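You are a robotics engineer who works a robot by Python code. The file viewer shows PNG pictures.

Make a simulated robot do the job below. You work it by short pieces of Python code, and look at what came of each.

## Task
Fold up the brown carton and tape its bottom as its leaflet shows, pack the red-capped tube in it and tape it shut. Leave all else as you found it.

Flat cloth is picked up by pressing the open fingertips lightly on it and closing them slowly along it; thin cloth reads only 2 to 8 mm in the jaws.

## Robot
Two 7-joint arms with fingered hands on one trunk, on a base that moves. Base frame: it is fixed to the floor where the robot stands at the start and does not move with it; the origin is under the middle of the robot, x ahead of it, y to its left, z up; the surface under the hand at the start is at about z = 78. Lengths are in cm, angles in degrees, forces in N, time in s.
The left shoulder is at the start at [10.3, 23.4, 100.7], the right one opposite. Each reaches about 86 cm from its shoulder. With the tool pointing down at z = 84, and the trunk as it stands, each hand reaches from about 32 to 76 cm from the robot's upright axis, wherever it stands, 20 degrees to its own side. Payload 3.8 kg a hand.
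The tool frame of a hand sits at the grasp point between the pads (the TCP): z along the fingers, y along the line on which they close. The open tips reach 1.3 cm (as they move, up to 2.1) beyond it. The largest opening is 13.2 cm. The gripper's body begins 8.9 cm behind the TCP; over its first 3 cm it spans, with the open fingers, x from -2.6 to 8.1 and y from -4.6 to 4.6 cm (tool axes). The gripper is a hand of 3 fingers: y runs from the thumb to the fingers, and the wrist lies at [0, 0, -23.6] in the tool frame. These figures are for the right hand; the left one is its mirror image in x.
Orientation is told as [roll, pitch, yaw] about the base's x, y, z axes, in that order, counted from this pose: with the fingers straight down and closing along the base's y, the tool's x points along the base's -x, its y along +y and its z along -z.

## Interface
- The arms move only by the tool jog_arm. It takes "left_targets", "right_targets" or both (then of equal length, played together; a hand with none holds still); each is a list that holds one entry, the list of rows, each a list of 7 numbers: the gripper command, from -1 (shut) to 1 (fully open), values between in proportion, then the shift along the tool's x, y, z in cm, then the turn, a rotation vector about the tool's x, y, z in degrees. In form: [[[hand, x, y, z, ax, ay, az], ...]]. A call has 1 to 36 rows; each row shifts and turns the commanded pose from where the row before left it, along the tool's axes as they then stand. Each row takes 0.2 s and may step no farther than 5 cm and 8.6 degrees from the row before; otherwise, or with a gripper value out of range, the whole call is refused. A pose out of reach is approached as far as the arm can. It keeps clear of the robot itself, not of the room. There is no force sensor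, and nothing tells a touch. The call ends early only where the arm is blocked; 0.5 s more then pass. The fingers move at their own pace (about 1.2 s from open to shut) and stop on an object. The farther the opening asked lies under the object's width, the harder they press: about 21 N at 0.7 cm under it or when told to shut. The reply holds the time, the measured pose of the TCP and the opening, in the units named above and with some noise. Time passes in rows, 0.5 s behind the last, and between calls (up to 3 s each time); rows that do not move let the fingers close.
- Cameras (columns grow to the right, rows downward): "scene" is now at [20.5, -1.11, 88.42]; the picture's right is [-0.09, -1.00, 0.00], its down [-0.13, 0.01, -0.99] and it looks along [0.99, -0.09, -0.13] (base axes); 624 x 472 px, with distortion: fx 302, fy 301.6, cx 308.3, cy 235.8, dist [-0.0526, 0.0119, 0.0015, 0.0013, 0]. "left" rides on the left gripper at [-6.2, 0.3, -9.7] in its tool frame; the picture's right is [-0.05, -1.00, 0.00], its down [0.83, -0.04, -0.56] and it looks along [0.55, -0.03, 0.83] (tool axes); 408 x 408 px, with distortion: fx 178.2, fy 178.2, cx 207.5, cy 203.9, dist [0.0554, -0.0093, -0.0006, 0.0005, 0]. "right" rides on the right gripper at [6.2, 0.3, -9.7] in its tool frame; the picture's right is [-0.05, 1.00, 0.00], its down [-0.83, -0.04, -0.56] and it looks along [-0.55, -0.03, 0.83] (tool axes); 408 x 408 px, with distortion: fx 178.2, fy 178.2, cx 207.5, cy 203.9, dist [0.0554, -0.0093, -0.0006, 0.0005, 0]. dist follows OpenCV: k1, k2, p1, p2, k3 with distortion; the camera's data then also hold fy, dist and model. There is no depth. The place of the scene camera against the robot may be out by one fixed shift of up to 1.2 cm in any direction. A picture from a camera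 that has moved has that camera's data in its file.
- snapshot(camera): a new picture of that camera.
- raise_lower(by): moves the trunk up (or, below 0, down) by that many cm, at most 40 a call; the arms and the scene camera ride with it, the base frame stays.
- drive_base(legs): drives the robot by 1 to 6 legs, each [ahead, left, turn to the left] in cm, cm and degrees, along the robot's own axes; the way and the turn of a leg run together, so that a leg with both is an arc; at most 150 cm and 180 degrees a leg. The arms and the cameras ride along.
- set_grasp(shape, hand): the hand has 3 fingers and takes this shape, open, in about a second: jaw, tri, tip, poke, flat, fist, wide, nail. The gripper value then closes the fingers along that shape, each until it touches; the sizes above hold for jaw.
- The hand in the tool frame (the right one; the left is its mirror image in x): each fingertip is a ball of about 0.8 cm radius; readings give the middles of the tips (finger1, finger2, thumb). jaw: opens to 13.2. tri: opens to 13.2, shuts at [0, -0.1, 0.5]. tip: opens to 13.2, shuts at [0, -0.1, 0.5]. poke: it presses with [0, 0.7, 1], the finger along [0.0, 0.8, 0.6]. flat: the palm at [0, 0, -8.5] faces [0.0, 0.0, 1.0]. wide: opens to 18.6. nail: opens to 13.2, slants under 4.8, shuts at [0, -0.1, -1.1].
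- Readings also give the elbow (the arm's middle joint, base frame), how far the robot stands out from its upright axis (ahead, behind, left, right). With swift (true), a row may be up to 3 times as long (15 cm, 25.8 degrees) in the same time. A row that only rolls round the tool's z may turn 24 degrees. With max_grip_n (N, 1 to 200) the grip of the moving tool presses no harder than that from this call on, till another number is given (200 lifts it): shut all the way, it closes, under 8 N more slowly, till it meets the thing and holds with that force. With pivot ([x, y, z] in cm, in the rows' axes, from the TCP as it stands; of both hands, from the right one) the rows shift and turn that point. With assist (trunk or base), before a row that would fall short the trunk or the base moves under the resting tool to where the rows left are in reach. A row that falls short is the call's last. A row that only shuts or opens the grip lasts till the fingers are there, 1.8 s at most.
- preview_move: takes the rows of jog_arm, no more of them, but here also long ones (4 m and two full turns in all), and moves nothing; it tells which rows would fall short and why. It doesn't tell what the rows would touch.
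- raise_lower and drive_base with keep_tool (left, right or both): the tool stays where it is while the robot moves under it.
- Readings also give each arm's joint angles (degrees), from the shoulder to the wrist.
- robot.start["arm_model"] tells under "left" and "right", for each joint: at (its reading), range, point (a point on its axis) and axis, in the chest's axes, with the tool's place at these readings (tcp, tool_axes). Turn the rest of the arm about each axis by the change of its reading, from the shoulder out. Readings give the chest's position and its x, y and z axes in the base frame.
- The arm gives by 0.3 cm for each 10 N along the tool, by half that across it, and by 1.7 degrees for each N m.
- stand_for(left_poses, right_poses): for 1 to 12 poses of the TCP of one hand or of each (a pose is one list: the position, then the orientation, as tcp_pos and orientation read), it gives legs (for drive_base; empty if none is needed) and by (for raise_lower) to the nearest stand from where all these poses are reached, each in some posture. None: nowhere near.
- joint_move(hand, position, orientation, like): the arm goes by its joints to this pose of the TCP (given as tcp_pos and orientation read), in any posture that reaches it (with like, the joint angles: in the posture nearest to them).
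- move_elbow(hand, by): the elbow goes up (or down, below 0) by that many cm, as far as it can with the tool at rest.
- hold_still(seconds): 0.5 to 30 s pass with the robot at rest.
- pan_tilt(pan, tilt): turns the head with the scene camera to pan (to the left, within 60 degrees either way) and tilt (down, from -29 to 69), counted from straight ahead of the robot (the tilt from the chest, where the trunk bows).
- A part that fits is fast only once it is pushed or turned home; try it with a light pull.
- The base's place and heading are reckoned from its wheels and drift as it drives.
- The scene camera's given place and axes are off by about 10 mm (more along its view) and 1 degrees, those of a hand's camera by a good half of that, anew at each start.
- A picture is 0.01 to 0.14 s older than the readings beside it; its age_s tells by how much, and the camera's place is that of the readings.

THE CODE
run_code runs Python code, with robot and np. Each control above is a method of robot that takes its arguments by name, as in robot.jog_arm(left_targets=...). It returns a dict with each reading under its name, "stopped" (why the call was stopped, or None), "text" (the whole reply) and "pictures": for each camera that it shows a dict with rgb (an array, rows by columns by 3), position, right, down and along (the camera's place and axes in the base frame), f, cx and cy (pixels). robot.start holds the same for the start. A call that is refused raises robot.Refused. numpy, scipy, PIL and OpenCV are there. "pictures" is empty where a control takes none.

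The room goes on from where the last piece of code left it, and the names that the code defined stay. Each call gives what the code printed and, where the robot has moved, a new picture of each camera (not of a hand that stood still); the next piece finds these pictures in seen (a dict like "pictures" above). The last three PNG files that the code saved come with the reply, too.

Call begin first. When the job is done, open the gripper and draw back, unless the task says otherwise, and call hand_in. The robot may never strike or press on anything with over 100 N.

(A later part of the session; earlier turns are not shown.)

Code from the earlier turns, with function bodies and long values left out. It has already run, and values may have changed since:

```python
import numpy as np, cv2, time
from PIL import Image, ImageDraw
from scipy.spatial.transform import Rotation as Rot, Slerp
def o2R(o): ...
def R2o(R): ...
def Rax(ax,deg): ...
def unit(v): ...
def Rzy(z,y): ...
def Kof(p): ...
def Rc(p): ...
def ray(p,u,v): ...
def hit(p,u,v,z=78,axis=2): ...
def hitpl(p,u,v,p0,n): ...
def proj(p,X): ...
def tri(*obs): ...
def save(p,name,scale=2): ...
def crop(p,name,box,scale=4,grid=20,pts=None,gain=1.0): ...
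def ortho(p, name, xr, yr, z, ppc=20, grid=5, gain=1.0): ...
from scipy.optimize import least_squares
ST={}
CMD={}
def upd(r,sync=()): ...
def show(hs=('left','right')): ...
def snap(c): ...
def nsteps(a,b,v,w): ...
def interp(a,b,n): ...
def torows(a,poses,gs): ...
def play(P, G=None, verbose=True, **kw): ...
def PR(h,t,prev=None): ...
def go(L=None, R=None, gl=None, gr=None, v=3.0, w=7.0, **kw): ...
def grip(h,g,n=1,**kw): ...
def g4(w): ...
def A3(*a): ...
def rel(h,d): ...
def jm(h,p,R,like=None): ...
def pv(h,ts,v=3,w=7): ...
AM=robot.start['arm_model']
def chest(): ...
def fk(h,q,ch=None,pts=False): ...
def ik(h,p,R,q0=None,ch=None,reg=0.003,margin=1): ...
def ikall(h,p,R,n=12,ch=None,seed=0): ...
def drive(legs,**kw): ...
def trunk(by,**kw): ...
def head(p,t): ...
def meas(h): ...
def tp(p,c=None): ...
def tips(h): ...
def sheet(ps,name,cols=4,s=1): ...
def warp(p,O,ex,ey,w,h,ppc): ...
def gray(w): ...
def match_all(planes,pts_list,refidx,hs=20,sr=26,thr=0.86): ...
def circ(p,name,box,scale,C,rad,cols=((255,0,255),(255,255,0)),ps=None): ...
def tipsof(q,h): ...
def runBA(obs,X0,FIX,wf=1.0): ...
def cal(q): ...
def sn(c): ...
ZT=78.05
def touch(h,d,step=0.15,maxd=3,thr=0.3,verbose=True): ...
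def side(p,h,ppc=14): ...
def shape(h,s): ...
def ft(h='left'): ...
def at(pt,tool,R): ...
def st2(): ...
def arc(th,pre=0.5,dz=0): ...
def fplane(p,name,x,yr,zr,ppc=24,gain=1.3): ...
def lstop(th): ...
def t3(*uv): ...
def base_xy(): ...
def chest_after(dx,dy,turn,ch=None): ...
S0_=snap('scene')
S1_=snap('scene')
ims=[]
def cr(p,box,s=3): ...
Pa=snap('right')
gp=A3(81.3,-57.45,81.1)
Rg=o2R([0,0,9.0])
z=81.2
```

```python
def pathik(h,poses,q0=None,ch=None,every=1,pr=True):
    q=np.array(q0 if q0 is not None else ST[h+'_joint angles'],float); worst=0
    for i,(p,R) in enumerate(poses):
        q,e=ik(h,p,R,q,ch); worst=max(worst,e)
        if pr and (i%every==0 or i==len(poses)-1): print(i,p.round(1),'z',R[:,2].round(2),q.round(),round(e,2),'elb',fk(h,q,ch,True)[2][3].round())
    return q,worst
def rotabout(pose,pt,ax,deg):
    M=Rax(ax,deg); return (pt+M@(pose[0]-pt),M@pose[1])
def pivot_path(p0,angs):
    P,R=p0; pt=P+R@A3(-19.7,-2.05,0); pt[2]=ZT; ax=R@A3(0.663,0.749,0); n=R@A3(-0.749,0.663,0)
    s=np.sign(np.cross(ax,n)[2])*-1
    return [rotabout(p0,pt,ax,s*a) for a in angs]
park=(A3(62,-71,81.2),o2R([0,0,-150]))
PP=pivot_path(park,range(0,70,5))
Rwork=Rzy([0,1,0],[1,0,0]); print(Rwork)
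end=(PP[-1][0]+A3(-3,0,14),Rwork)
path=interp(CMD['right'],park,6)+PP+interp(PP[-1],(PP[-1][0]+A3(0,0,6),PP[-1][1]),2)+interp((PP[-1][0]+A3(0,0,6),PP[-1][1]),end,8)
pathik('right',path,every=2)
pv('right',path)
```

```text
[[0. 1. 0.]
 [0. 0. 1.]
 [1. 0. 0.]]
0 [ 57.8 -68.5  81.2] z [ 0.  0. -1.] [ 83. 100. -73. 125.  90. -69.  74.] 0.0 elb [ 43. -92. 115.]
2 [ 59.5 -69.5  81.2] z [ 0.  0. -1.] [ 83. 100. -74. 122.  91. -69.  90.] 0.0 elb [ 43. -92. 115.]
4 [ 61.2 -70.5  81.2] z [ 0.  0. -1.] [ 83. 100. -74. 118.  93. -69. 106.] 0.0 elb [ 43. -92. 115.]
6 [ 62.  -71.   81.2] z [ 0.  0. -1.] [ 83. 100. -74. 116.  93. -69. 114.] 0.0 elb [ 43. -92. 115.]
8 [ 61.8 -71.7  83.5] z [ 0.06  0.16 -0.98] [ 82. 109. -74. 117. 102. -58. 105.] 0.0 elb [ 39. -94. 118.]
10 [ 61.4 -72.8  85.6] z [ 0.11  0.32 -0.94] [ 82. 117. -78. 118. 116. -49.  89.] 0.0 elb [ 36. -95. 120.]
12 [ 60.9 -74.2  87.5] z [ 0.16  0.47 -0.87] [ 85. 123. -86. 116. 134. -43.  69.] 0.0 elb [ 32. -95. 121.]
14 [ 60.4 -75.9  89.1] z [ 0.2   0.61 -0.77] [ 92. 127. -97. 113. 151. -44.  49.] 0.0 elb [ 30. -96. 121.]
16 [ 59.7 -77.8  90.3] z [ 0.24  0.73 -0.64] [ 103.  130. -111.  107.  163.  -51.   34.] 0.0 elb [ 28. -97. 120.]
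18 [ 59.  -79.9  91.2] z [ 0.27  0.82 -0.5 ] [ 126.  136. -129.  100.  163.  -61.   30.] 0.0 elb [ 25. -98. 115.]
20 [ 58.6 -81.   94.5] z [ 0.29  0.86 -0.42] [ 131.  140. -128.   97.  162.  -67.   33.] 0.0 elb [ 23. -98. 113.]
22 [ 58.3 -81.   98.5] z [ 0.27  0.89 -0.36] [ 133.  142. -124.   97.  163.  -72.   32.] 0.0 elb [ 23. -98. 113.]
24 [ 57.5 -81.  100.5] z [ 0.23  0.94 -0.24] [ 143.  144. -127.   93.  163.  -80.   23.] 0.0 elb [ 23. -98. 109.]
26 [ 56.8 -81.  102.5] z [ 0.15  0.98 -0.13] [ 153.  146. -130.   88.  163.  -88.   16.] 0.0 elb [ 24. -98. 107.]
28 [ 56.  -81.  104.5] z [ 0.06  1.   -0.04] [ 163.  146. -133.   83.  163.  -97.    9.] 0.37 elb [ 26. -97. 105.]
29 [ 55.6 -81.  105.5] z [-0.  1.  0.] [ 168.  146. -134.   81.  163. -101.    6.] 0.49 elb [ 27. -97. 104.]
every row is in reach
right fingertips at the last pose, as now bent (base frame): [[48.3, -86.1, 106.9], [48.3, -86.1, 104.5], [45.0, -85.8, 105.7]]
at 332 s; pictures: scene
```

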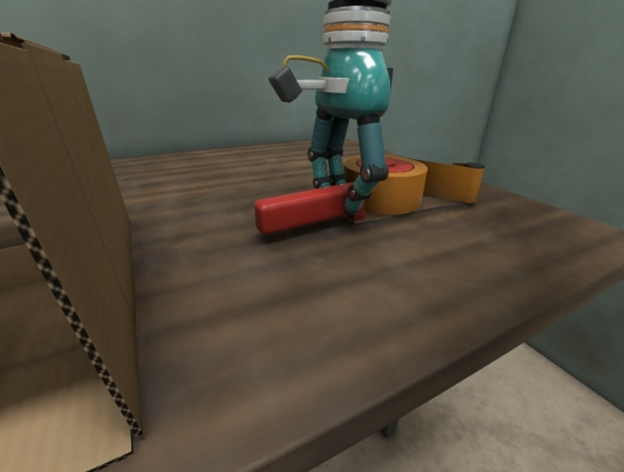

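```python
def Rgun(zaz,e):
    # tool z horizontal at azimuth zaz; e = handle elevation from the leading direction (90 = upright)
    z=A3(np.cos(np.radians(zaz)),np.sin(np.radians(zaz)),0); t=np.cross([0,0,-1.],z)
    er=np.radians(e); x=-t*np.cos(er)+A3(0,0,1)*np.sin(er)
    return np.c_[x,np.cross(z,x),z]
print(Rgun(90,90))
park=(A3(64,-68,81.2),o2R([0,0,-178]))
PP=pivot_path(park,range(0,70,5))
up=(PP[-1][0]+A3(0,0,7),PP[-1][1]); end=(A3(62,-66,106),Rgun(45,90))
mid=(A3(60,-68,81.2),o2R([0,0,-135]))
path=interp(CMD['right'],mid,4)+interp(mid,park,4)+PP+interp(PP[-1],up,2)+interp(up,end,8)
pathik('right',path,every=3)
pv('right',path)
```

```text
[[-0.  1.  0.]
 [ 0. -0.  1.]
 [ 1.  0.  0.]]
0 [ 57.8 -68.   81.2] z [ 0.  0. -1.] [ 83. 100. -73. 126.  90. -70.  76.] 0.0 elb [ 43. -92. 115.]
3 [ 60.  -68.   81.2] z [ 0.  0. -1.] [ 84.  98. -73. 121.  91. -71. 107.] 0.0 elb [ 44. -91. 115.]
6 [ 63.  -68.   81.2] z [ 0.  0. -1.] [ 85.  94. -73. 114.  92. -72. 135.] 0.0 elb [ 45. -90. 114.]
9 [ 63.8 -68.2  82.4] z [ 0.06  0.06 -1.  ] [ 84.  98. -72. 116.  92. -67. 144.] 0.0 elb [ 44. -91. 115.]
12 [ 62.6 -69.3  85.6] z [ 0.25  0.24 -0.94] [ 82. 113. -74. 126.  94. -47. 141.] 0.0 elb [ 37. -94. 119.]
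15 [ 60.9 -70.9  88.3] z [ 0.42  0.39 -0.82] [ 82. 128. -83. 133. 100. -24. 128.] 0.0 elb [ 30. -95. 123.]
18 [ 58.8 -73.   90.3] z [ 0.56  0.53 -0.64] [ 108.  141. -113.  135.  121.  -17.   92.] 0.0 elb [ 21. -97. 119.]
21 [ 56.3 -75.3  91.5] z [ 0.66  0.62 -0.42] [ 112.  146. -122.  131.  163.  -20.   43.] 2.74 elb [ 19. -97. 117.]
24 [ 57.  -74.1  99.5] z [ 0.68  0.63 -0.37] [ 107.  146. -106.  131.  163.  -24.   50.] 4.23 elb [ 19. -96. 119.]
27 [ 59.2 -70.6 102.3] z [ 0.73  0.65 -0.21] [ 117.  146. -110.  138.  163.  -12.   35.] 3.5 elb [ 19. -97. 116.]
30 [ 61.3 -67.2 105.1] z [ 0.72  0.69 -0.05] [ 132.  146. -120.  139.  163.   -7.   17.] 2.44 elb [ 20. -98. 112.]
31 [ 62. -66. 106.] z [0.71 0.71 0.  ] [ 139.  146. -124.  139.  163.   -7.   10.] 2.14 elb [ 21. -98. 110.]
every row is in reach
right fingertips at the last pose, as now bent (base frame): [[55.9, -73.1, 107.4], [55.9, -73.1, 105.0], [53.8, -70.6, 106.2]]
at 332 s; pictures: scene
```

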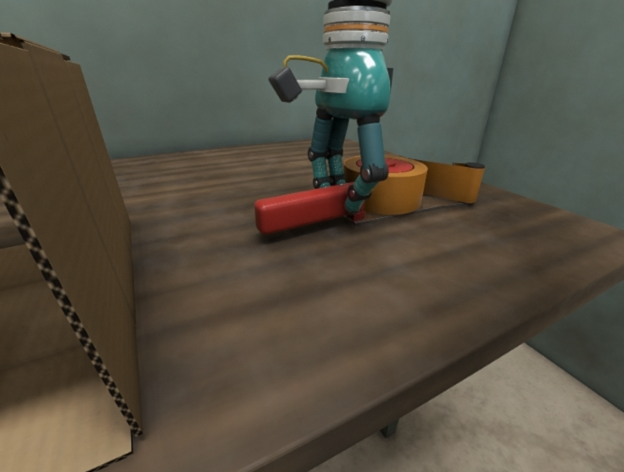

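```python
park=(A3(63,-66,81.2),o2R([0,0,-165])); mid=(A3(60,-67,81.2),o2R([0,0,-130]))
go(R=[mid,park],v=1.2,w=4)
grip('right',g4(4.5),verbose=False); go(R=rel('right',[0,0,12]),verbose=False)
b,hd=base_xy(); d=Rax([0,0,1],-hd)@(A3(1,-46,0)-b)
drive([[float(d[0]),float(d[1]),0],[0,0,float(-hd)]]); print(base_xy()); head(-30,25); show()
```

```text
R p [ 62.97 -65.87  81.16] z [-0. -0. -1.] y [ 0.26 -0.96  0.  ] w 1.82 err [-0.03  0.13 -0.04] [-0.2  0.3  0.3] q [85.9, 91.1, -72.8, 114.0, 91.1, -73.7, 136.1]
None [] [-3.85, -46.3, -5.4] [53.3, 28.0, 60.6, 60.0]
(array([  1.09, -46.45,   0.  ]), 0.6999999999999993)
L p [ 42.97 -14.84 103.92] z [ 0.34  0.01 -0.94] y [-0.01  1.    0.  ] w 0.65 err [ 0.   -0.03 -0.01] [-0.   0.  -0.1] q [101.5, 104.6, -49.3, 130.6, -77.7, 88.0, -34.6]
R p [ 45.91 -80.2   93.28] z [ 0.  0. -1.] y [-0.03 -1.   -0.  ] w 4.5 err [-0.01 -0.04  0.01] [0. 0. 0.] q [98.3, 96.0, -67.3, 113.9, 102.5, -88.0, 134.3]
at 342 s; pictures: scene, right, left
```

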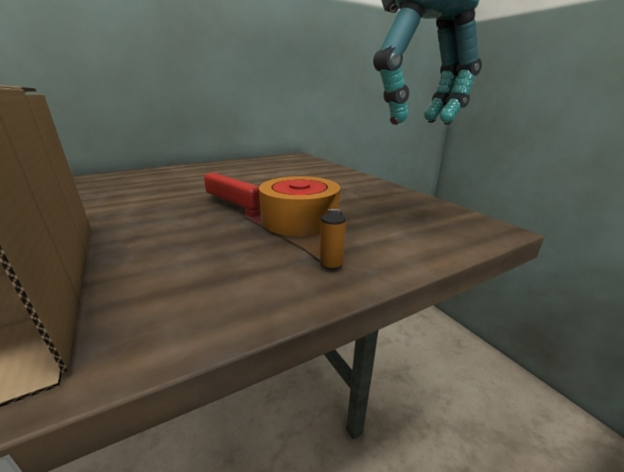

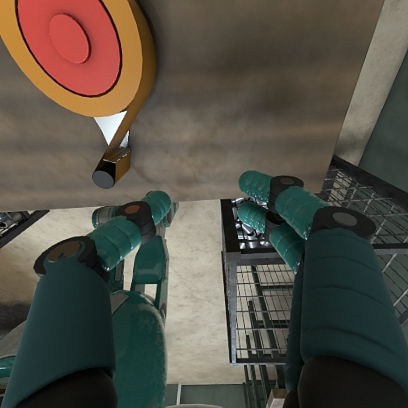

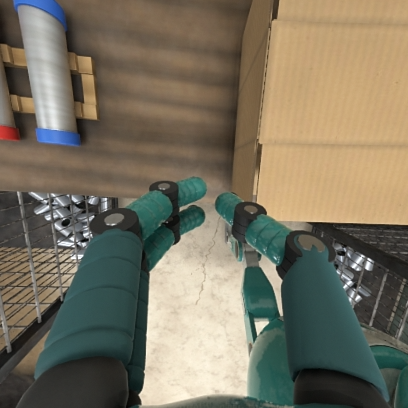

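```python
grip('right',g4(8),verbose=False)
go(R=(A3(42,-73,88),o2R([0,0,-165])),verbose=False); upd(robot.hold_still(seconds=0.5)); N1=snap('right')
go(R=[(A3(50,-70,92),o2R([0,0,-165])),(A3(62,-66.3,89),o2R([0,0,-165]))],verbose=False); upd(robot.hold_still(seconds=0.5)); N2=snap('right')
ortho(N1,'a.png',(40,54),(-76,-62),83.5,ppc=70,grid=1,gain=1.3)
ortho(N2,'b.png',(42,76),(-78,-58),82.35,ppc=30,grid=2,gain=1.3)
crop(snap('scene'),'c.png',(290,190,370,280),10,grid=0,gain=1.3)
```

```text
at 348 s; pictures: scene, right, a.png, b.png, c.png
```

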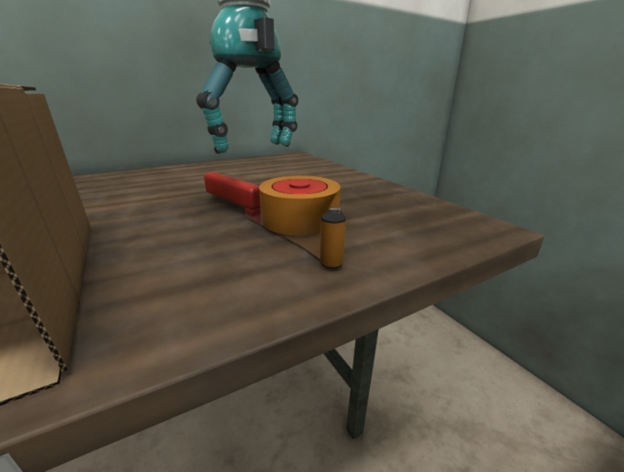

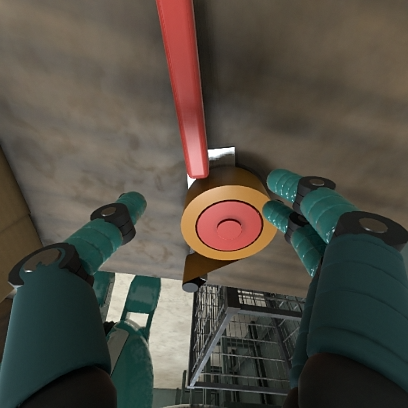

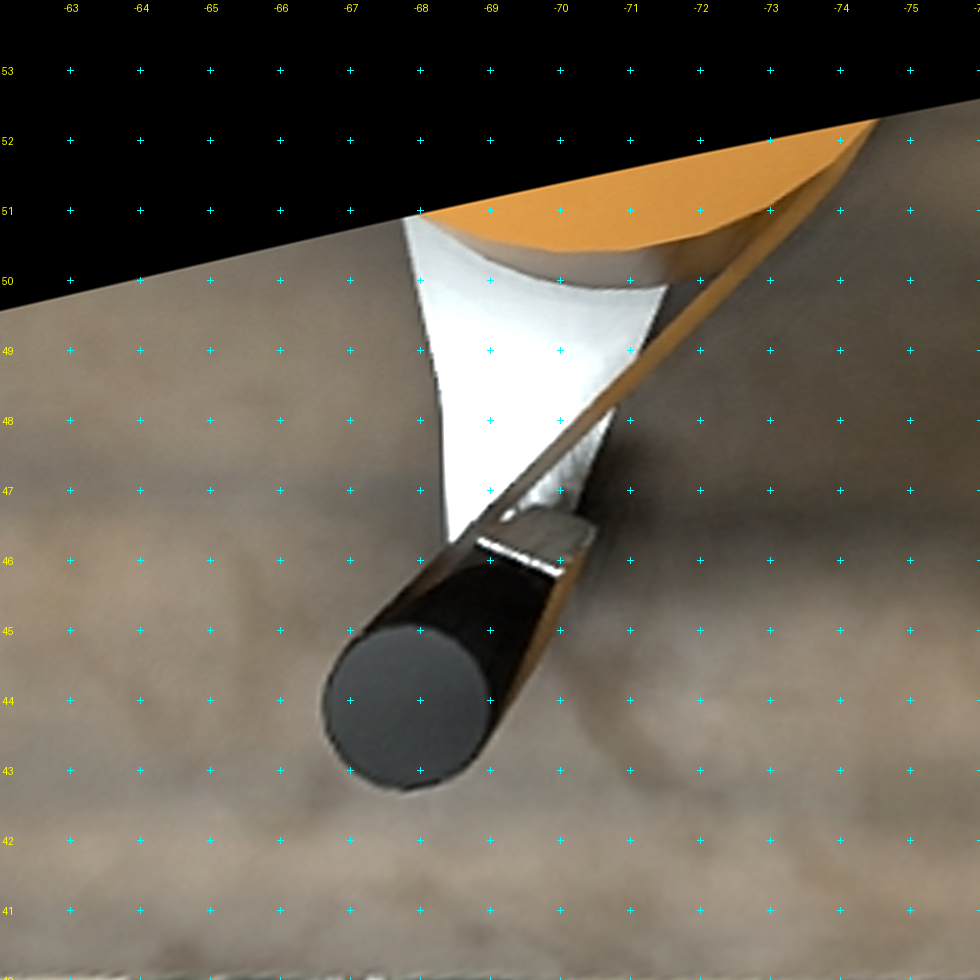

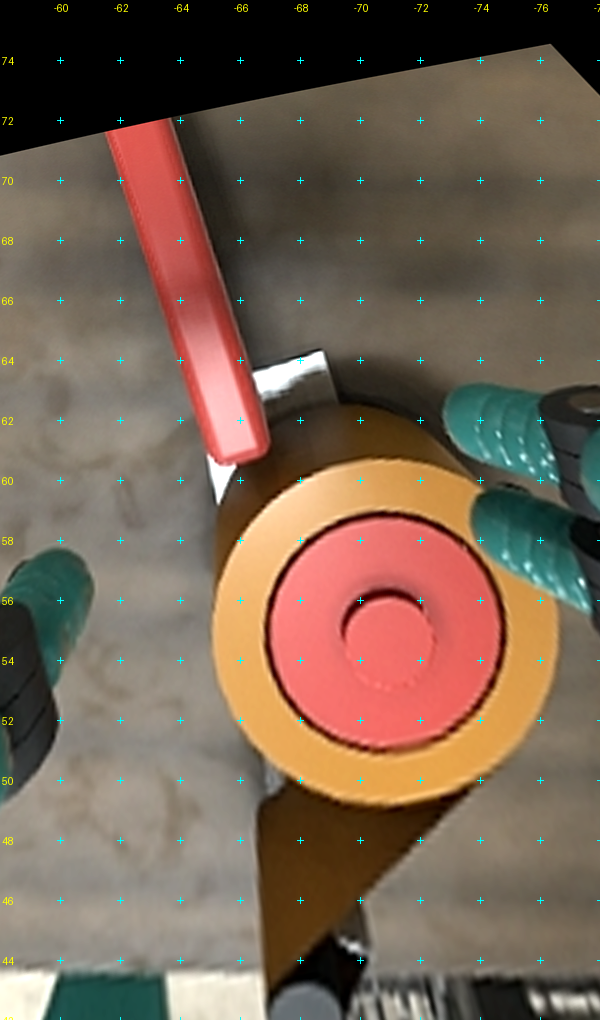

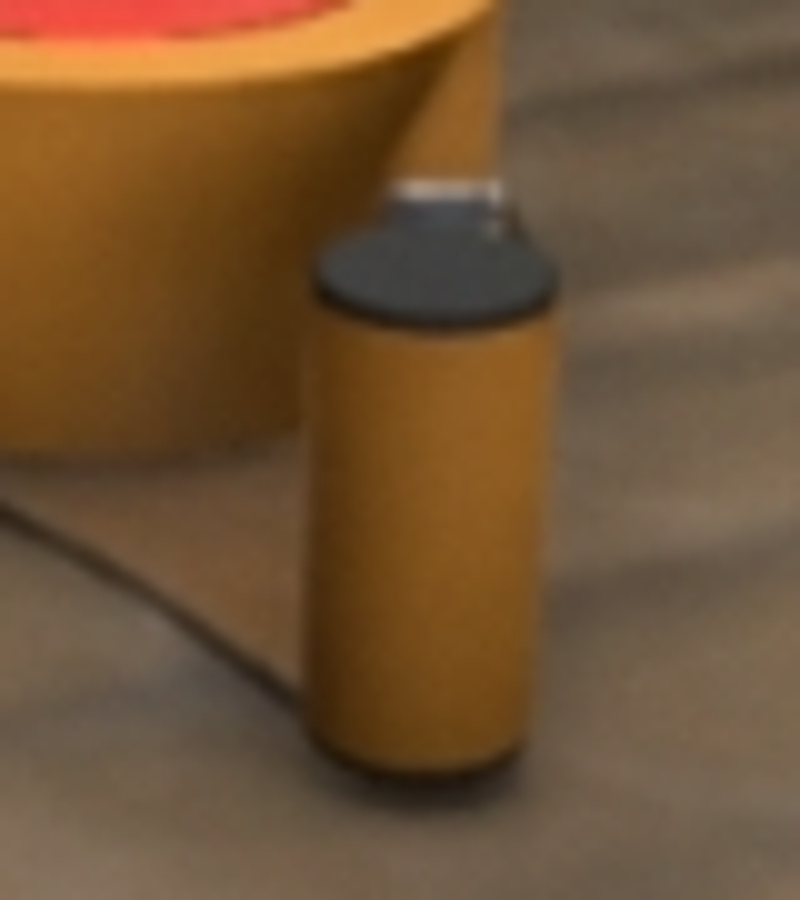

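```python
grip('right',g4(4.5),verbose=False)
park=(A3(62.7,-65.5,81.25),o2R([0,0,-163.4]))
go(R=[(park[0]+A3(0,0,5),park[1]),park],v=1.5)
grip('right',-1,verbose=False); upd(robot.hold_still(seconds=1)); ft('right'); Pg0=snap('right')
def pivot_path(p0,angs):
    P,R=p0; pt=P+R@A3(-19.5,-2.25,0); pt[2]=ZT+0.1; ax=R@A3(0.663,0.749,0); n=R@A3(-0.749,0.663,0)
    s=np.sign(np.cross(ax,n)[2])*-1
    return [rotabout(p0,pt,ax,s*a) for a in angs]
PP=pivot_path(park,range(0,70,3))
up=(PP[-1][0]+A3(0,0,7),PP[-1][1]); end=(A3(60,-66,106),Rgun(45,90))
path=PP+interp(PP[-1],up,2)+interp(up,end,8)
pathik('right',path,every=4); pv('right',path)
```

```text
R p [ 62.79 -65.55  81.27] z [-0. -0. -1.] y [ 0.28 -0.96  0.  ] w 4.59 err [ 0.09 -0.05  0.02] [-0.2  0.  -0.1] q [99.4, 51.9, -73.2, 71.1, 88.2, -84.4, 115.1]
353.5 2.05 [[1.26, 1.49, 0.4], [-1.21, 1.47, 0.31], [-0.01, -1.86, 0.32]]
0 [ 62.7 -65.5  81.2] z [ 0.  0. -1.] [ 99.  52. -73.  71.  88. -84. 115.] 0.0 elb [ 39. -83. 108.]
4 [ 62.2 -66.3  83.9] z [ 0.11  0.18 -0.98] [ 95.  62. -67.  83.  91. -76. 115.] 0.0 elb [ 36. -88. 109.]
8 [ 61.4 -67.5  86.3] z [ 0.21  0.35 -0.91] [ 89.  72. -61.  91.  96. -66. 112.] 0.0 elb [ 32. -93. 109.]
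12 [ 60.4 -69.2  88.4] z [ 0.31  0.5  -0.81] [ 80.  80. -55.  97. 105. -54. 104.] 0.0 elb [ 27. -96. 109.]
16 [ 59.2 -71.1  90. ] z [ 0.39  0.63 -0.67] [ 68.  87. -47. 100. 120. -43.  90.] 0.0 elb [ 23. -99. 109.]
20 [ 57.8 -73.3  91.1] z [ 0.46  0.74 -0.5 ] [ 49.  90. -33. 100. 140. -37.  67.] 0.0 elb [  19. -100.  108.]
24 [ 56.7 -75.1  95. ] z [ 0.49  0.79 -0.36] [ 34.  91. -17.  99. 154. -39.  55.] 0.0 elb [  16. -101.  108.]
28 [ 58.  -71.7 101.3] z [ 0.61  0.76 -0.25] [ 33.  92. -11. 109. 151. -25.  50.] 0.0 elb [  16. -101.  109.]
32 [ 59.6 -67.1 105.1] z [ 0.7   0.72 -0.05] [ 40.  85. -15. 116. 140.  -8.  40.] 0.0 elb [  18. -101.  106.]
33 [ 60. -66. 106.] z [0.71 0.71 0.  ] [ 43.  83. -17. 117. 136.  -5.  37.] 0.0 elb [  19. -100.  105.]
every row is in reach
right fingertips at the last pose, as now bent (base frame): [[54.1, -73.0, 107.2], [54.1, -73.0, 104.8], [51.8, -70.4, 106.0]]
at 353 s; pictures: scene, right
```

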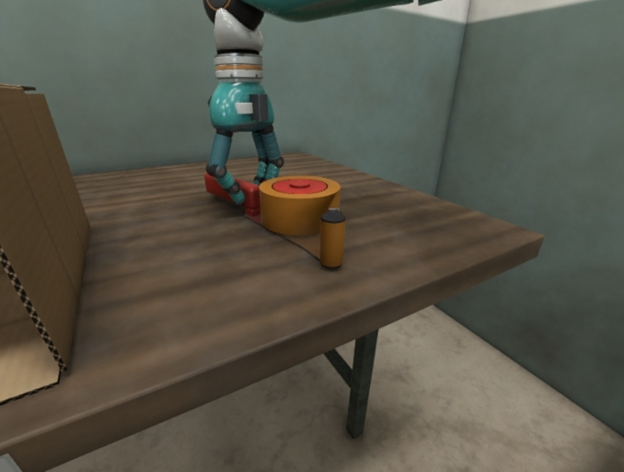

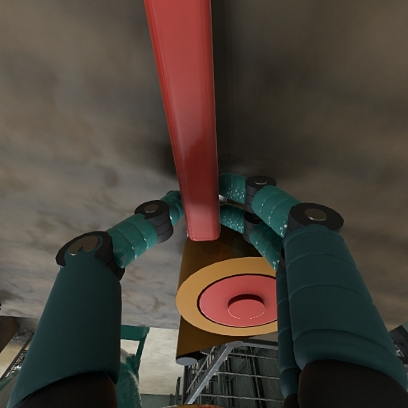

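```python
ims=[Pg0]
for a,b in((1,6),(6,11),(11,16)):
    play({'right':PP[a:b]},verbose=False); ft('right'); ims.append(snap('right'))
show(['right']); sheet(ims,'a.png',4,1)
```

```text
354.9 2.04 [[1.19, 1.48, 0.52], [-1.28, 1.48, 0.52], [0.03, -1.75, 0.27]]
356.4 2.06 [[1.11, 1.52, 0.41], [-1.28, 1.48, 0.52], [0.03, -1.75, 0.27]]
357.9 2.06 [[1.11, 1.52, 0.41], [-1.28, 1.48, 0.52], [0.03, -1.75, 0.27]]
R p [ 59.7  -70.64  89.57] z [ 0.38  0.6  -0.71] y [ 0.39 -0.79 -0.47] w 2.06 err [ 0.19 -0.01 -0.04] [ 0.1 -0.1  0. ] q [71.6, 85.7, -50.3, 99.2, 115.2, -44.8, 94.0]
at 358 s; pictures: scene, right, a.png
```

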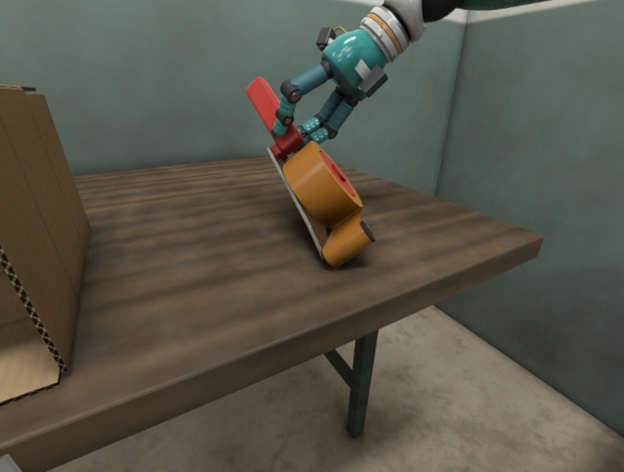

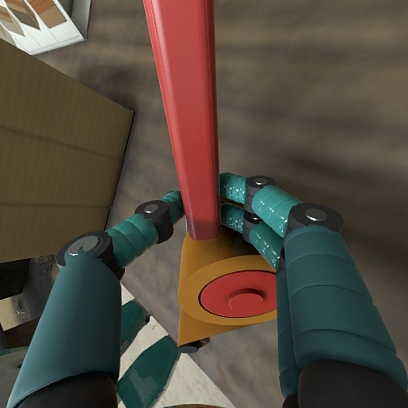

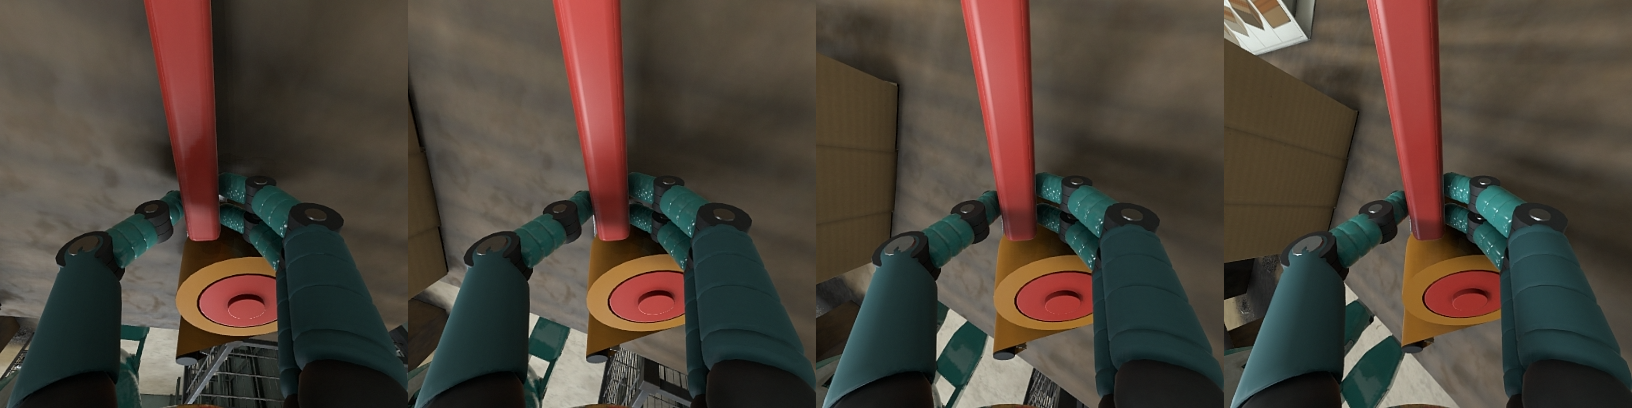

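```python
ims=[]
play({'right':PP[16:21]},verbose=False); ft('right'); ims.append(snap('right')); s1=snap('scene')
p,R=PP[20]
go(R=(p+A3(0,0,2.0),PP[22][1]),v=0.7,w=2,verbose=False); ft('right'); ims.append(snap('right')); s2=snap('scene')
sheet(ims,'a.png',4,1); sheet([cr(s1,(230,40,470,290),2.5),cr(s2,(230,40,470,290),2.5)],'b.png',2)
```

```text
359.3 1.99 [[1.2, 1.43, 0.38], [-1.28, 1.48, 0.52], [0.03, -1.75, 0.27]]
360.4 1.9 [[1.2, 1.43, 0.38], [-1.28, 1.48, 0.52], [0.0, -1.79, 0.4]]
at 360 s; pictures: scene, right, a.png, b.png
```

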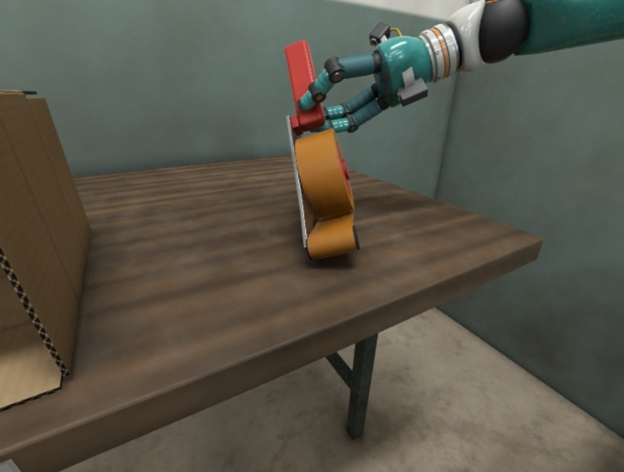

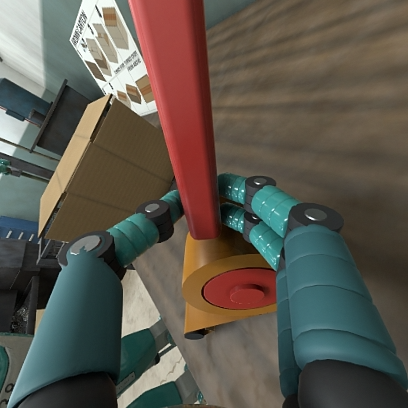

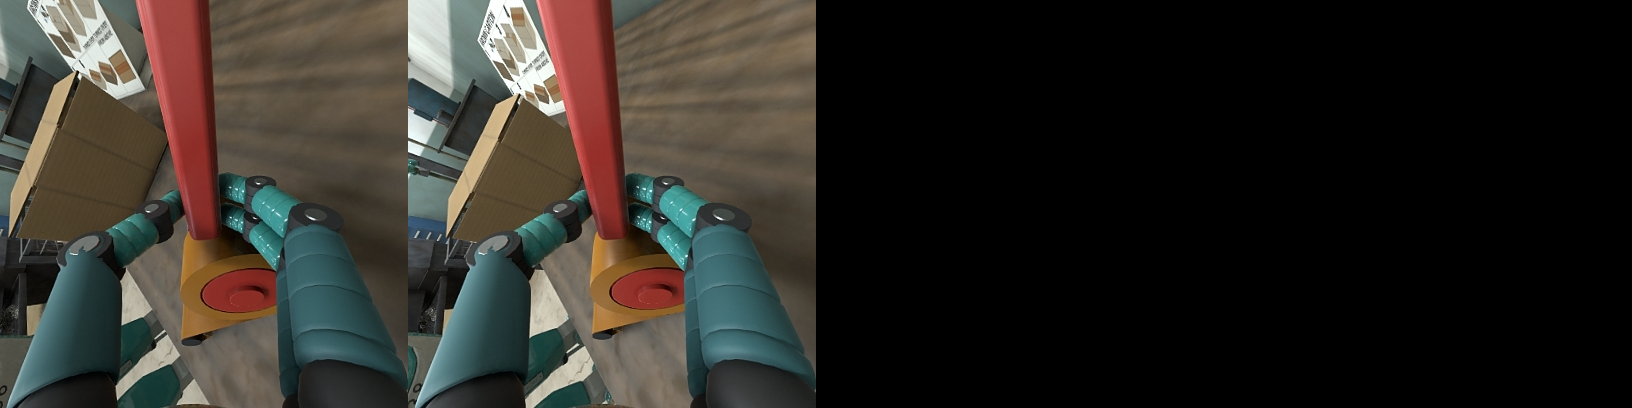

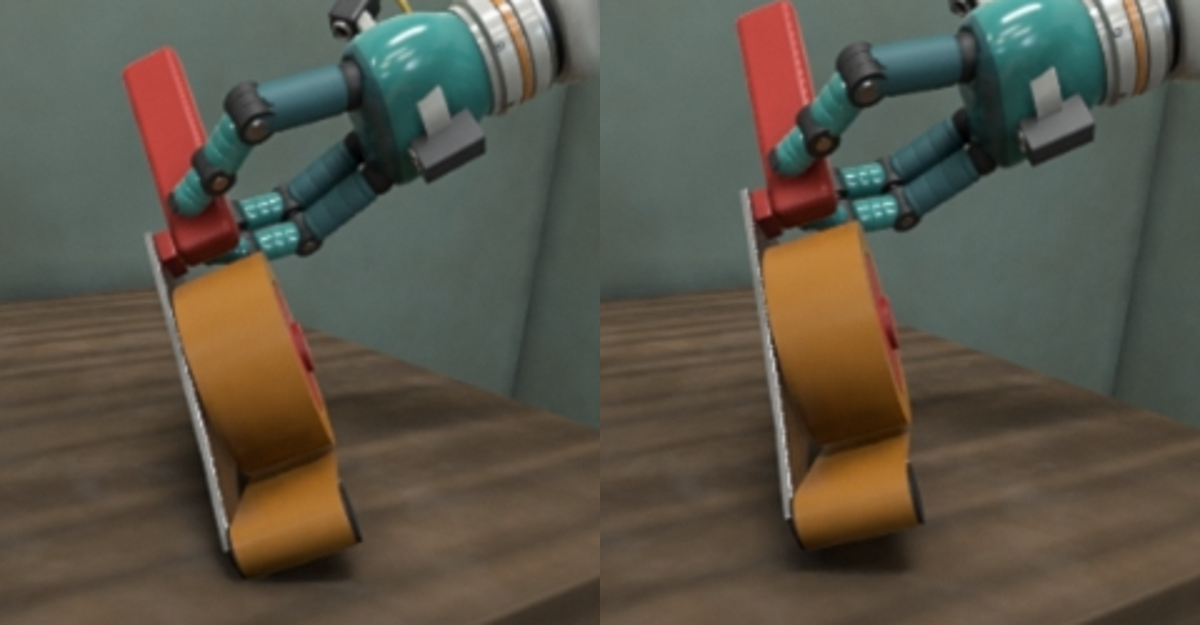

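```python
def gunpx(p):
    a=p['rgb'].astype(float); r,g,b=a[...,0],a[...,1],a[...,2]
    m=((r>90)&(g<0.55*r)&(b<0.55*r)&(np.abs(g-b)<0.15*r)).astype('u1')
    top=np.where(m[5])[0]; mid=np.where(m[150])[0]
    m2=m.copy(); m2[:250]=0; ys,xs=np.where(m2)
    return dict(top=(top.min(),top.max()) if len(top) else None,mid=(mid.min(),mid.max()),hub=(xs.min(),ys.min(),ys.max()))
print(gunpx(Pg0),gunpx(snap('right')))
p=CMD['right'][0]
go(R=[(p+A3(0,0,4),CMD['right'][1]),(A3(57,-73,101.5),Rgun(55,100))],v=1,w=3); ft('right'); print(gunpx(snap('right')))
upd(robot.hold_still(seconds=10)); print(gunpx(snap('right'))); ft('right')
```

```text
{'top': (np.int64(145), np.int64(209)), 'mid': (np.int64(174), np.int64(199)), 'hub': (np.int64(199), np.int64(275), np.int64(326))} {'top': (np.int64(133), np.int64(191)), 'mid': (np.int64(168), np.int64(205)), 'hub': (np.int64(204), np.int64(269), np.int64(308))}
R p [ 57.08 -73.02 101.48] z [0.57 0.82 0.  ] y [ 0.81 -0.56 -0.17] w 1.86 err [ 0.08 -0.02 -0.02] [-0.  -0.1  0.1] q [27.0, 65.4, 8.7, 104.1, 137.3, -39.9, 34.0]
364.4 1.86 [[1.28, 1.46, 0.55], [-1.11, 1.49, 0.38], [0.02, -1.88, 0.42]]
{'top': (np.int64(151), np.int64(202)), 'mid': (np.int64(174), np.int64(203)), 'hub': (np.int64(227), np.int64(291), np.int64(313))}
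{'top': (np.int64(151), np.int64(202)), 'mid': (np.int64(173), np.int64(205)), 'hub': (np.int64(199), np.int64(291), np.int64(313))}
374.4 1.9 [[1.28, 1.46, 0.55], [-1.11, 1.49, 0.38], [0.02, -1.88, 0.42]]
at 374 s; pictures: scene, right
```

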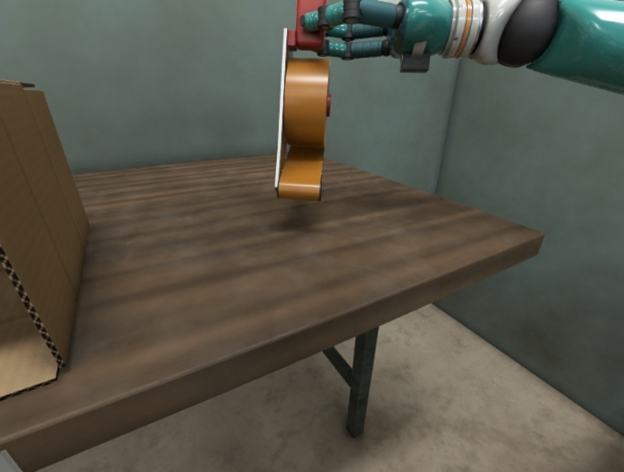

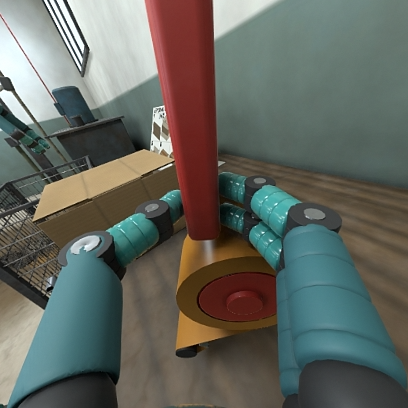

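```python
RL=A3(-18.6,-3.05,0.35)  # roller centre in the tool frame
rol=CMD['right'][0]+CMD['right'][1]@RL; print(rol)
ims=[snap('right')]; ss=[]
for e in (80,60,45):
    go(R=at(rol+A3(e*0+3,-2,0),RL,Rgun(55,e)),v=1.5,w=4); upd(robot.hold_still(seconds=1)); ft('right'); ims.append(snap('right'))
sheet(ims,'a.png',4,1)
```

```text
[ 52.09 -69.14  83.71]
R p [ 54.83 -71.37 102.68] z [0.57 0.82 0.  ] y [ 0.81 -0.57  0.17] w 1.9 err [ 0.13 -0.07  0.12] [ 0.3 -0.1  0. ] q [24.3, 62.8, 13.1, 110.8, 130.0, -39.1, 22.2]
376.9 1.9 [[1.28, 1.46, 0.55], [-1.14, 1.51, 0.33], [0.02, -1.88, 0.42]]
R p [ 49.69 -67.71 101.25] z [ 0.57  0.82 -0.  ] y [ 0.71 -0.49  0.5 ] w 1.9 err [ 0.25 -0.11 -0.1 ] [-0.1 -0.1  0.2] q [16.0, 58.4, 16.3, 124.4, 119.6, -34.8, 10.4]
379.2 1.89 [[1.28, 1.46, 0.55], [-1.19, 1.43, 0.46], [0.02, -1.88, 0.42]]
R p [ 46.15 -65.1   98.91] z [ 0.58  0.82 -0.  ] y [ 0.58 -0.41  0.7 ] w 1.9 err [ 0.26  0.01 -0.11] [ 0.2  0.3 -0.1] q [10.2, 53.1, 14.8, 131.4, 112.3, -32.7, -2.8]
381.5 1.9 [[1.28, 1.46, 0.55], [-1.19, 1.43, 0.46], [0.02, -1.88, 0.42]]
at 381 s; pictures: scene, right, a.png
```

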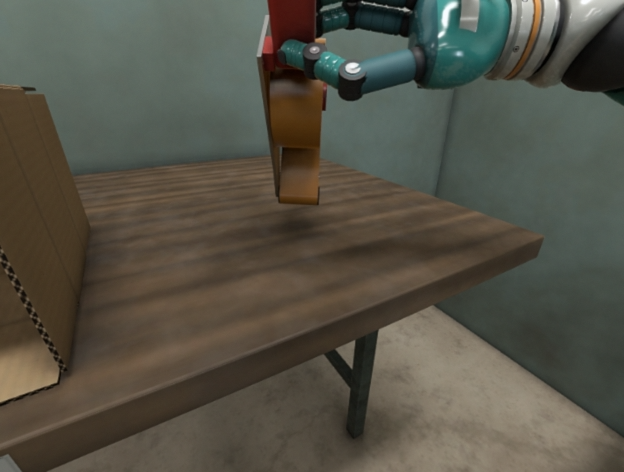

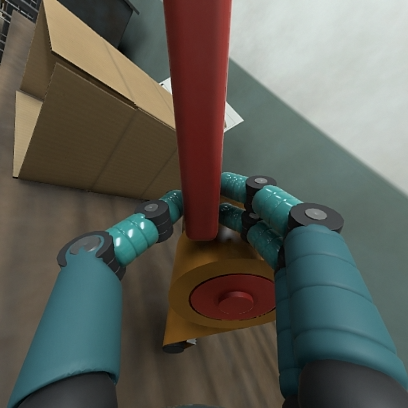

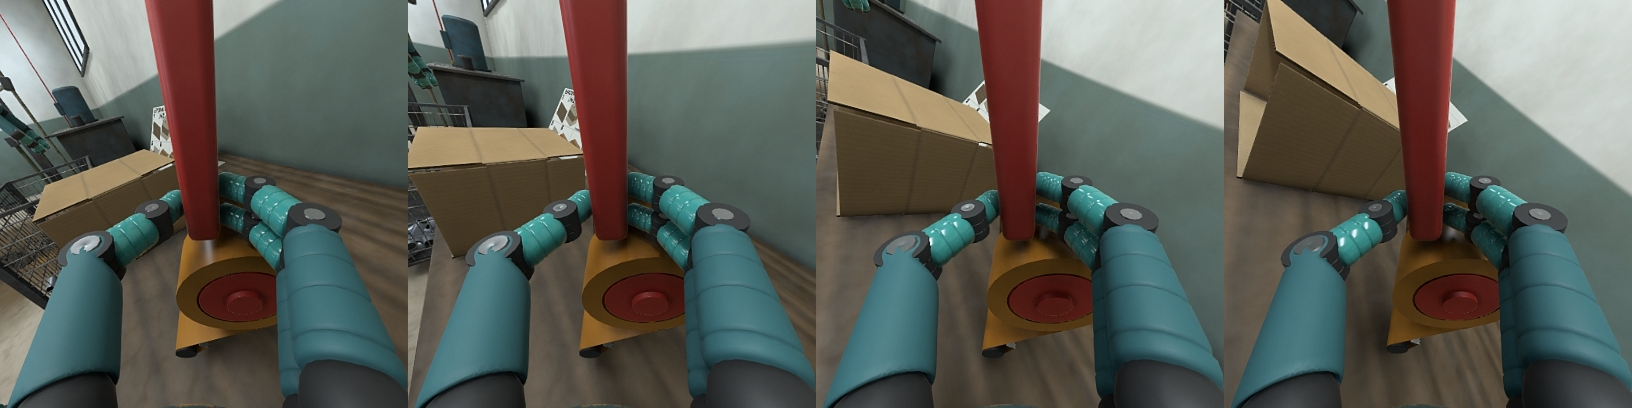

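```python
p,R=PP[20]
go(R=[(A3(55,-72,102),Rgun(55,90)),(A3(57,-73,101.5),Rgun(55,100)),(p+A3(0,0,6),PP[22][1]),(p+A3(0,0,2),PP[22][1])],v=1.5,w=4,verbose=False)
go(R=PP[20],v=0.7,w=2,verbose=False)
play({'right':PP[19::-1]}); ft('right'); P=snap('right')
grip('right',g4(4.5),verbose=False); go(R=rel('right',[0,0,10]),verbose=False)
sheet([Pg0,P],'a.png',2)
```

```text
R p [ 63.01 -65.51  81.41] z [ 0. -0. -1.] y [ 0.28 -0.96  0.  ] w 1.91 err [ 0.31 -0.01  0.16] [-0.2 -0.1 -0.2] q [95.4, 50.2, -65.7, 70.3, 83.1, -88.0, 114.7]
393.1 1.91 [[1.2, 1.46, 0.53], [-1.18, 1.39, 0.45], [0.03, -1.93, 0.39]]
at 396 s; pictures: scene, right, a.png
```

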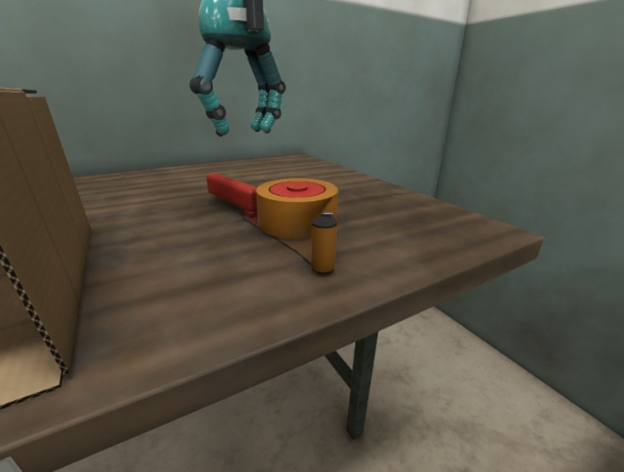

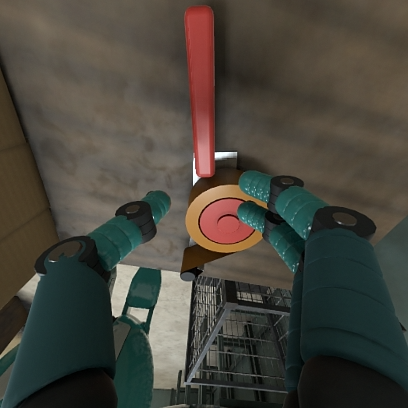

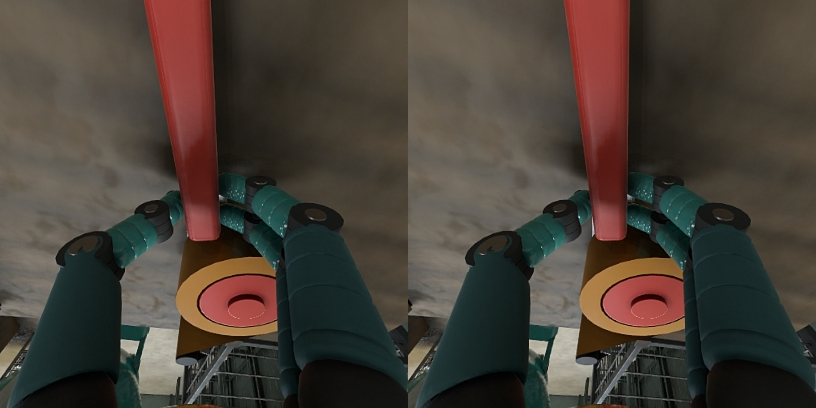

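```python
go(R=[(A3(55,-66,100),o2R([0,0,-90])),(A3(48,-62,104),o2R([0,-10,0]))],verbose=False)
def goto(x,y,hd=0):
    b,h0=base_xy(); d=Rax([0,0,1],-h0)@(A3(x,y,0)-b)
    if abs(hd-h0)<1.5: legs=[[float(d[0]),float(d[1]),0]]
    else: legs=[[float(d[0]),float(d[1]),0],[0,0,float(hd-h0)]]
    drive(legs); print(base_xy())
trunk(7); goto(-7,-32.7); head(0,22)
grip('left',g4(5),verbose=False)
Rf=o2R([0,-80,0])
TL=(A3(36,-17,92),Rf); TR=(A3(36,-48,92),Rf)
pv('left',TL); pv('right',TR)
pathik('left',interp(CMD['left'],TL,8),every=4); pathik('right',interp(CMD['right'],TR,8),every=4)
```

```text
None [] [-46.9, 1.3] [-4.29, -45.8, 117.23]
None [] [-10.43, -31.5, -5.3] [49.3, 28.0, 59.6, 48.3]
(array([ -7.02, -32.43,   0.  ]), 0.7999999999999998)
left hand would fall short: row 1 (row 1: joint 4 at its end (1 is at the shoulder); short by 16.5 cm and 39.0 degrees; another posture of the arm reaches the last pose; with assist the robot looks for a place from which the rows are in reach)
left fingertips at the last pose, as now bent (base frame): [[35.0, -17.5, 93.1], [34.6, -17.4, 90.7], [34.0, -24.1, 91.9]]
right hand would fall short: row 1 (row 1: joint 4, 6 at its end (1 is at the shoulder); short by 8.4 cm and 30.0 degrees; another posture of the arm reaches the last pose; with assist the robot looks for a place from which the rows are in reach)
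right fingertips at the last pose, as now bent (base frame): [[31.2, -48.5, 90.8], [31.6, -48.6, 93.1], [30.6, -54.7, 92.0]]
0 [ 35.   -3.  108.6] z [ 0.46  0.01 -0.89] [ 68.  89. -31. 132. -94.  89. -28.] 0.0 elb [  9.  22. 122.]
4 [ 35.6 -11.   99.1] z [ 0.84  0.   -0.54] [  36.   42.  -22.  143. -163.  103.  -38.] 3.84 elb [11. 11. 96.]
7 [ 36. -17.  92.] z [ 0.98  0.   -0.17] [ 113.   15. -146.  135. -163.  114.   83.] 1.13 elb [ 28. -14. 123.]
0 [ 39.8 -48.1 108.7] z [ 0.32  0.   -0.95] [  87.   60.  -45.  116.   83. -105.  -18.] 0.0 elb [ 23. -75. 120.]
4 [ 37.6 -48.   99.2] z [ 0.81  0.   -0.59] [  25.  -17.   -6.  143.  -24. -101.  -97.] 0.64 elb [  4. -45.  88.]
7 [ 36. -48.  92.] z [ 0.98  0.   -0.17] [-15. -13. -16. 135. -16. -33. -92.] 0.0 elb [-16. -48.  87.]
at 407 s; pictures: scene, right, left
```

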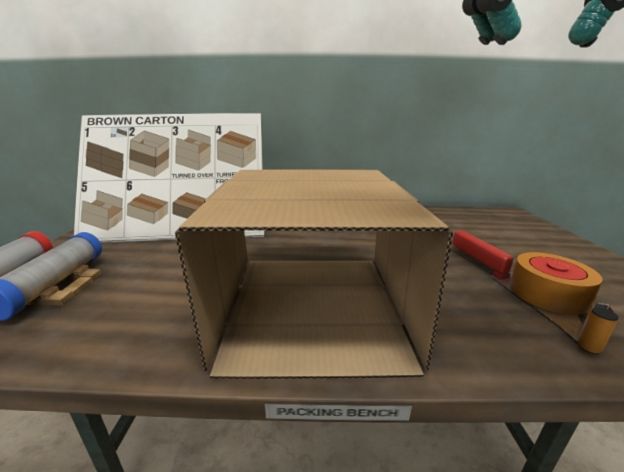

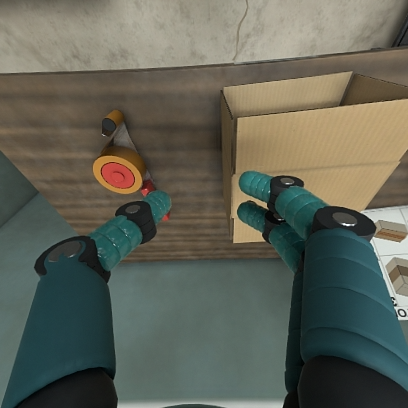

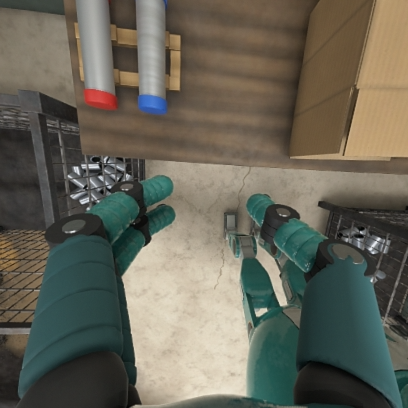

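```python
def ik2(h,p,R,q0,ch,reg=0.004,wl=0.25):
    rg=np.array(AM[h]['range']); lo,hi=rg[:,0]+0.5,rg[:,1]-0.5; q0=np.array(q0,float)
    def f(q):
        P,Rm=fk(h,q,ch); m=np.minimum(q-rg[:,0],rg[:,1]-q)
        return np.r_[P-p,20*Rot.from_matrix(Rm@R.T).as_rotvec(),reg*(q-q0),wl*np.exp(-m/12)]
    s=least_squares(f,np.clip(q0,lo+1e-3,hi-1e-3),bounds=(lo,hi),max_nfev=25,x_scale=30,xtol=1e-4,ftol=1e-4)
    return s.x,float(np.linalg.norm(s.fun[:6]))
def evalpath(h,poses,ch,q0):
    rg=np.array(AM[h]['range']); q=np.array(q0,float); we=0; wm=999; Q=[]; jump=0
    for i,(p,R) in enumerate(poses):
        qn,e=ik2(h,p,R,q,ch)
        if i: jump=max(jump,np.abs(qn-q).max())
        q=qn; we=max(we,e); wm=min(wm,np.min(np.minimum(q-rg[:,0],rg[:,1]-q))); Q.append(q)
    return round(we,2),round(wm),round(jump),np.array(Q)
def standpath(y):
    a=(A3(37,y,87),Rf); b=(A3(45.7,y,87),Rf); c=(A3(45.7,y,103),Rf); d=(A3(41,y,104),o2R([0,10,0]))
    return [a]+interp(a,b,2)+interp(b,c,3)+interp(c,d,9)
for bx in (-12,-17):
    ch=chest_after(bx+7,0,0)
    for h,y in(('left',-20.7),('right',-44.6)):
        P=standpath(y)
        for m,q in ikall(h,*P[0],n=8,ch=ch)[:4]:
            r=evalpath(h,P,ch,q); print(bx,h,r[:3],r[3][0].round(),r[3][-1].round(),fk(h,r[3][0],ch,True)[2][3].round())
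```

```text
-12 left (3.49, 1, 42) [ 27.  32. -55. 117. 134.  70. -12.] [ 124.  -19.  114.   65.   81.  105. -112.] [ 1.  6. 90.]
-12 left (3.49, 1, 42) [ -2.  -9. -19. 116. -39. -29. 115.] [ 124.  -19.  114.   65.  -99. -105.   68.] [-15. -14.  85.]
-12 left (0.01, 5, 26) [ 18.  24. -45. 117. -48. -60. 158.] [ 104.   40.  -73.   65.  104. -103.  138.] [-4.  3. 87.]
-12 left (12.39, 1, 38) [  62.   42.  -94.  118.  -31.  -94. -161.] [  99.   47.  -66.   99.   90.  -97. -171.] [ 15.   7. 102.]
-12 right (0.01, 4, 29) [  6.  13. -30. 118. -47. -45. -37.] [ 103.   44.  -73.   68.  105. -102.  -42.] [-10. -62.  85.]
-12 right (0.01, 5, 26) [  8.  16. -33. 118. -47. -48. -33.] [ 103.   44.  -73.   68.  105. -102.  -42.] [ -9. -63.  85.]
-12 right (0.01, 6, 25) [  9.  18. -34. 118. -48. -50. -31.] [ 103.   44.  -73.   68.  105. -102.  -42.] [ -8. -64.  86.]
-12 right (0.0, 9, 19) [ 17.  28. -44. 119. -47. -60. -20.] [ 103.   44.  -73.   68.  105. -102.  -42.] [ -4. -69.  88.]
-17 left (0.02, 1, 30) [ 40.  36. -63. 110. 142.  72.  -2.] [116.  -8. 105.  39.  90. 109. -99.] [ 3.  7. 94.]
-17 left (0.01, 8, 20) [ 23.  22. -41. 109. -44. -56. 158.] [ 106.   29.  -71.   39.   98. -106.  124.] [-6.  2. 87.]
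-17 left (0.01, 1, 25) [  7. -11. -13. 108. -35. -29. 111.] [ 116.   -8.  105.   39.  -90. -109.   81.] [-15. -15.  85.]
-17 left (14.5, 1, 40) [  63.   42.  -90.  110.  -28.  -86. -161.] [ 112.   49.  -88.   98.   90.  -78. -171.] [ 11.   7. 103.]
-17 right (0.01, 8, 20) [ 15.  14. -29. 111. -43. -46. -35.] [ 104.   34.  -72.   45.  100. -105.  -55.] [-10. -62.  85.]
-17 right (0.01, 9, 19) [ 17.  18. -32. 111. -43. -49. -30.] [ 104.   34.  -72.   45.  100. -105.  -55.] [ -9. -64.  86.]
-17 right (0.01, 10, 17) [ 23.  27. -41. 111. -43. -57. -20.] [ 105.   34.  -73.   45.  100. -105.  -55.] [ -5. -68.  88.]
-17 right (0.01, 7, 22) [ 12.  10. -25. 111. -42. -42. -40.] [ 104.   34.  -72.   45.   99. -105.  -55.] [-11. -60.  85.]
at 407 s; pictures: none, as the robot has not moved
```

```python
goto(-32,-32.6)
RfL=Rf@Rax([0,0,1],180)
like=[23,27,-41,111,-43,-57,-20]
jm('right',A3(20,-46,90),Rf,like=like)
jm('left',A3(20,-19,90),RfL,like=like)
print(ST['left_elbow'],ST['right_elbow'])
```

```text
None [] [-34.94, -28.63, -5.4] [49.3, 28.0, 59.7, 48.2]
(array([-31.7 , -32.18,   0.  ]), 0.6999999999999993)
R p [ 20.04 -45.98  90.08] z [ 0.98  0.   -0.18] y [0. 1. 0.] w 4.43 err [0.04 0.02 0.08] [ 0.   0.1 -0. ] q [28.8, 37.5, -49.9, 120.0, -37.9, -68.7, -13.5]
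L p [ 19.98 -18.85  89.92] z [ 0.99  0.   -0.17] y [-0. -1. -0.] w 5.01 err [-0.02  0.15 -0.08] [ 0.2 -0.2 -0. ] q [30.4, 35.1, -51.1, 118.5, -38.6, -68.7, -14.3]
[-16.29, 9.24, 91.47] [-24.62, -70.5, 91.91]
at 417 s; pictures: scene, right, left
```

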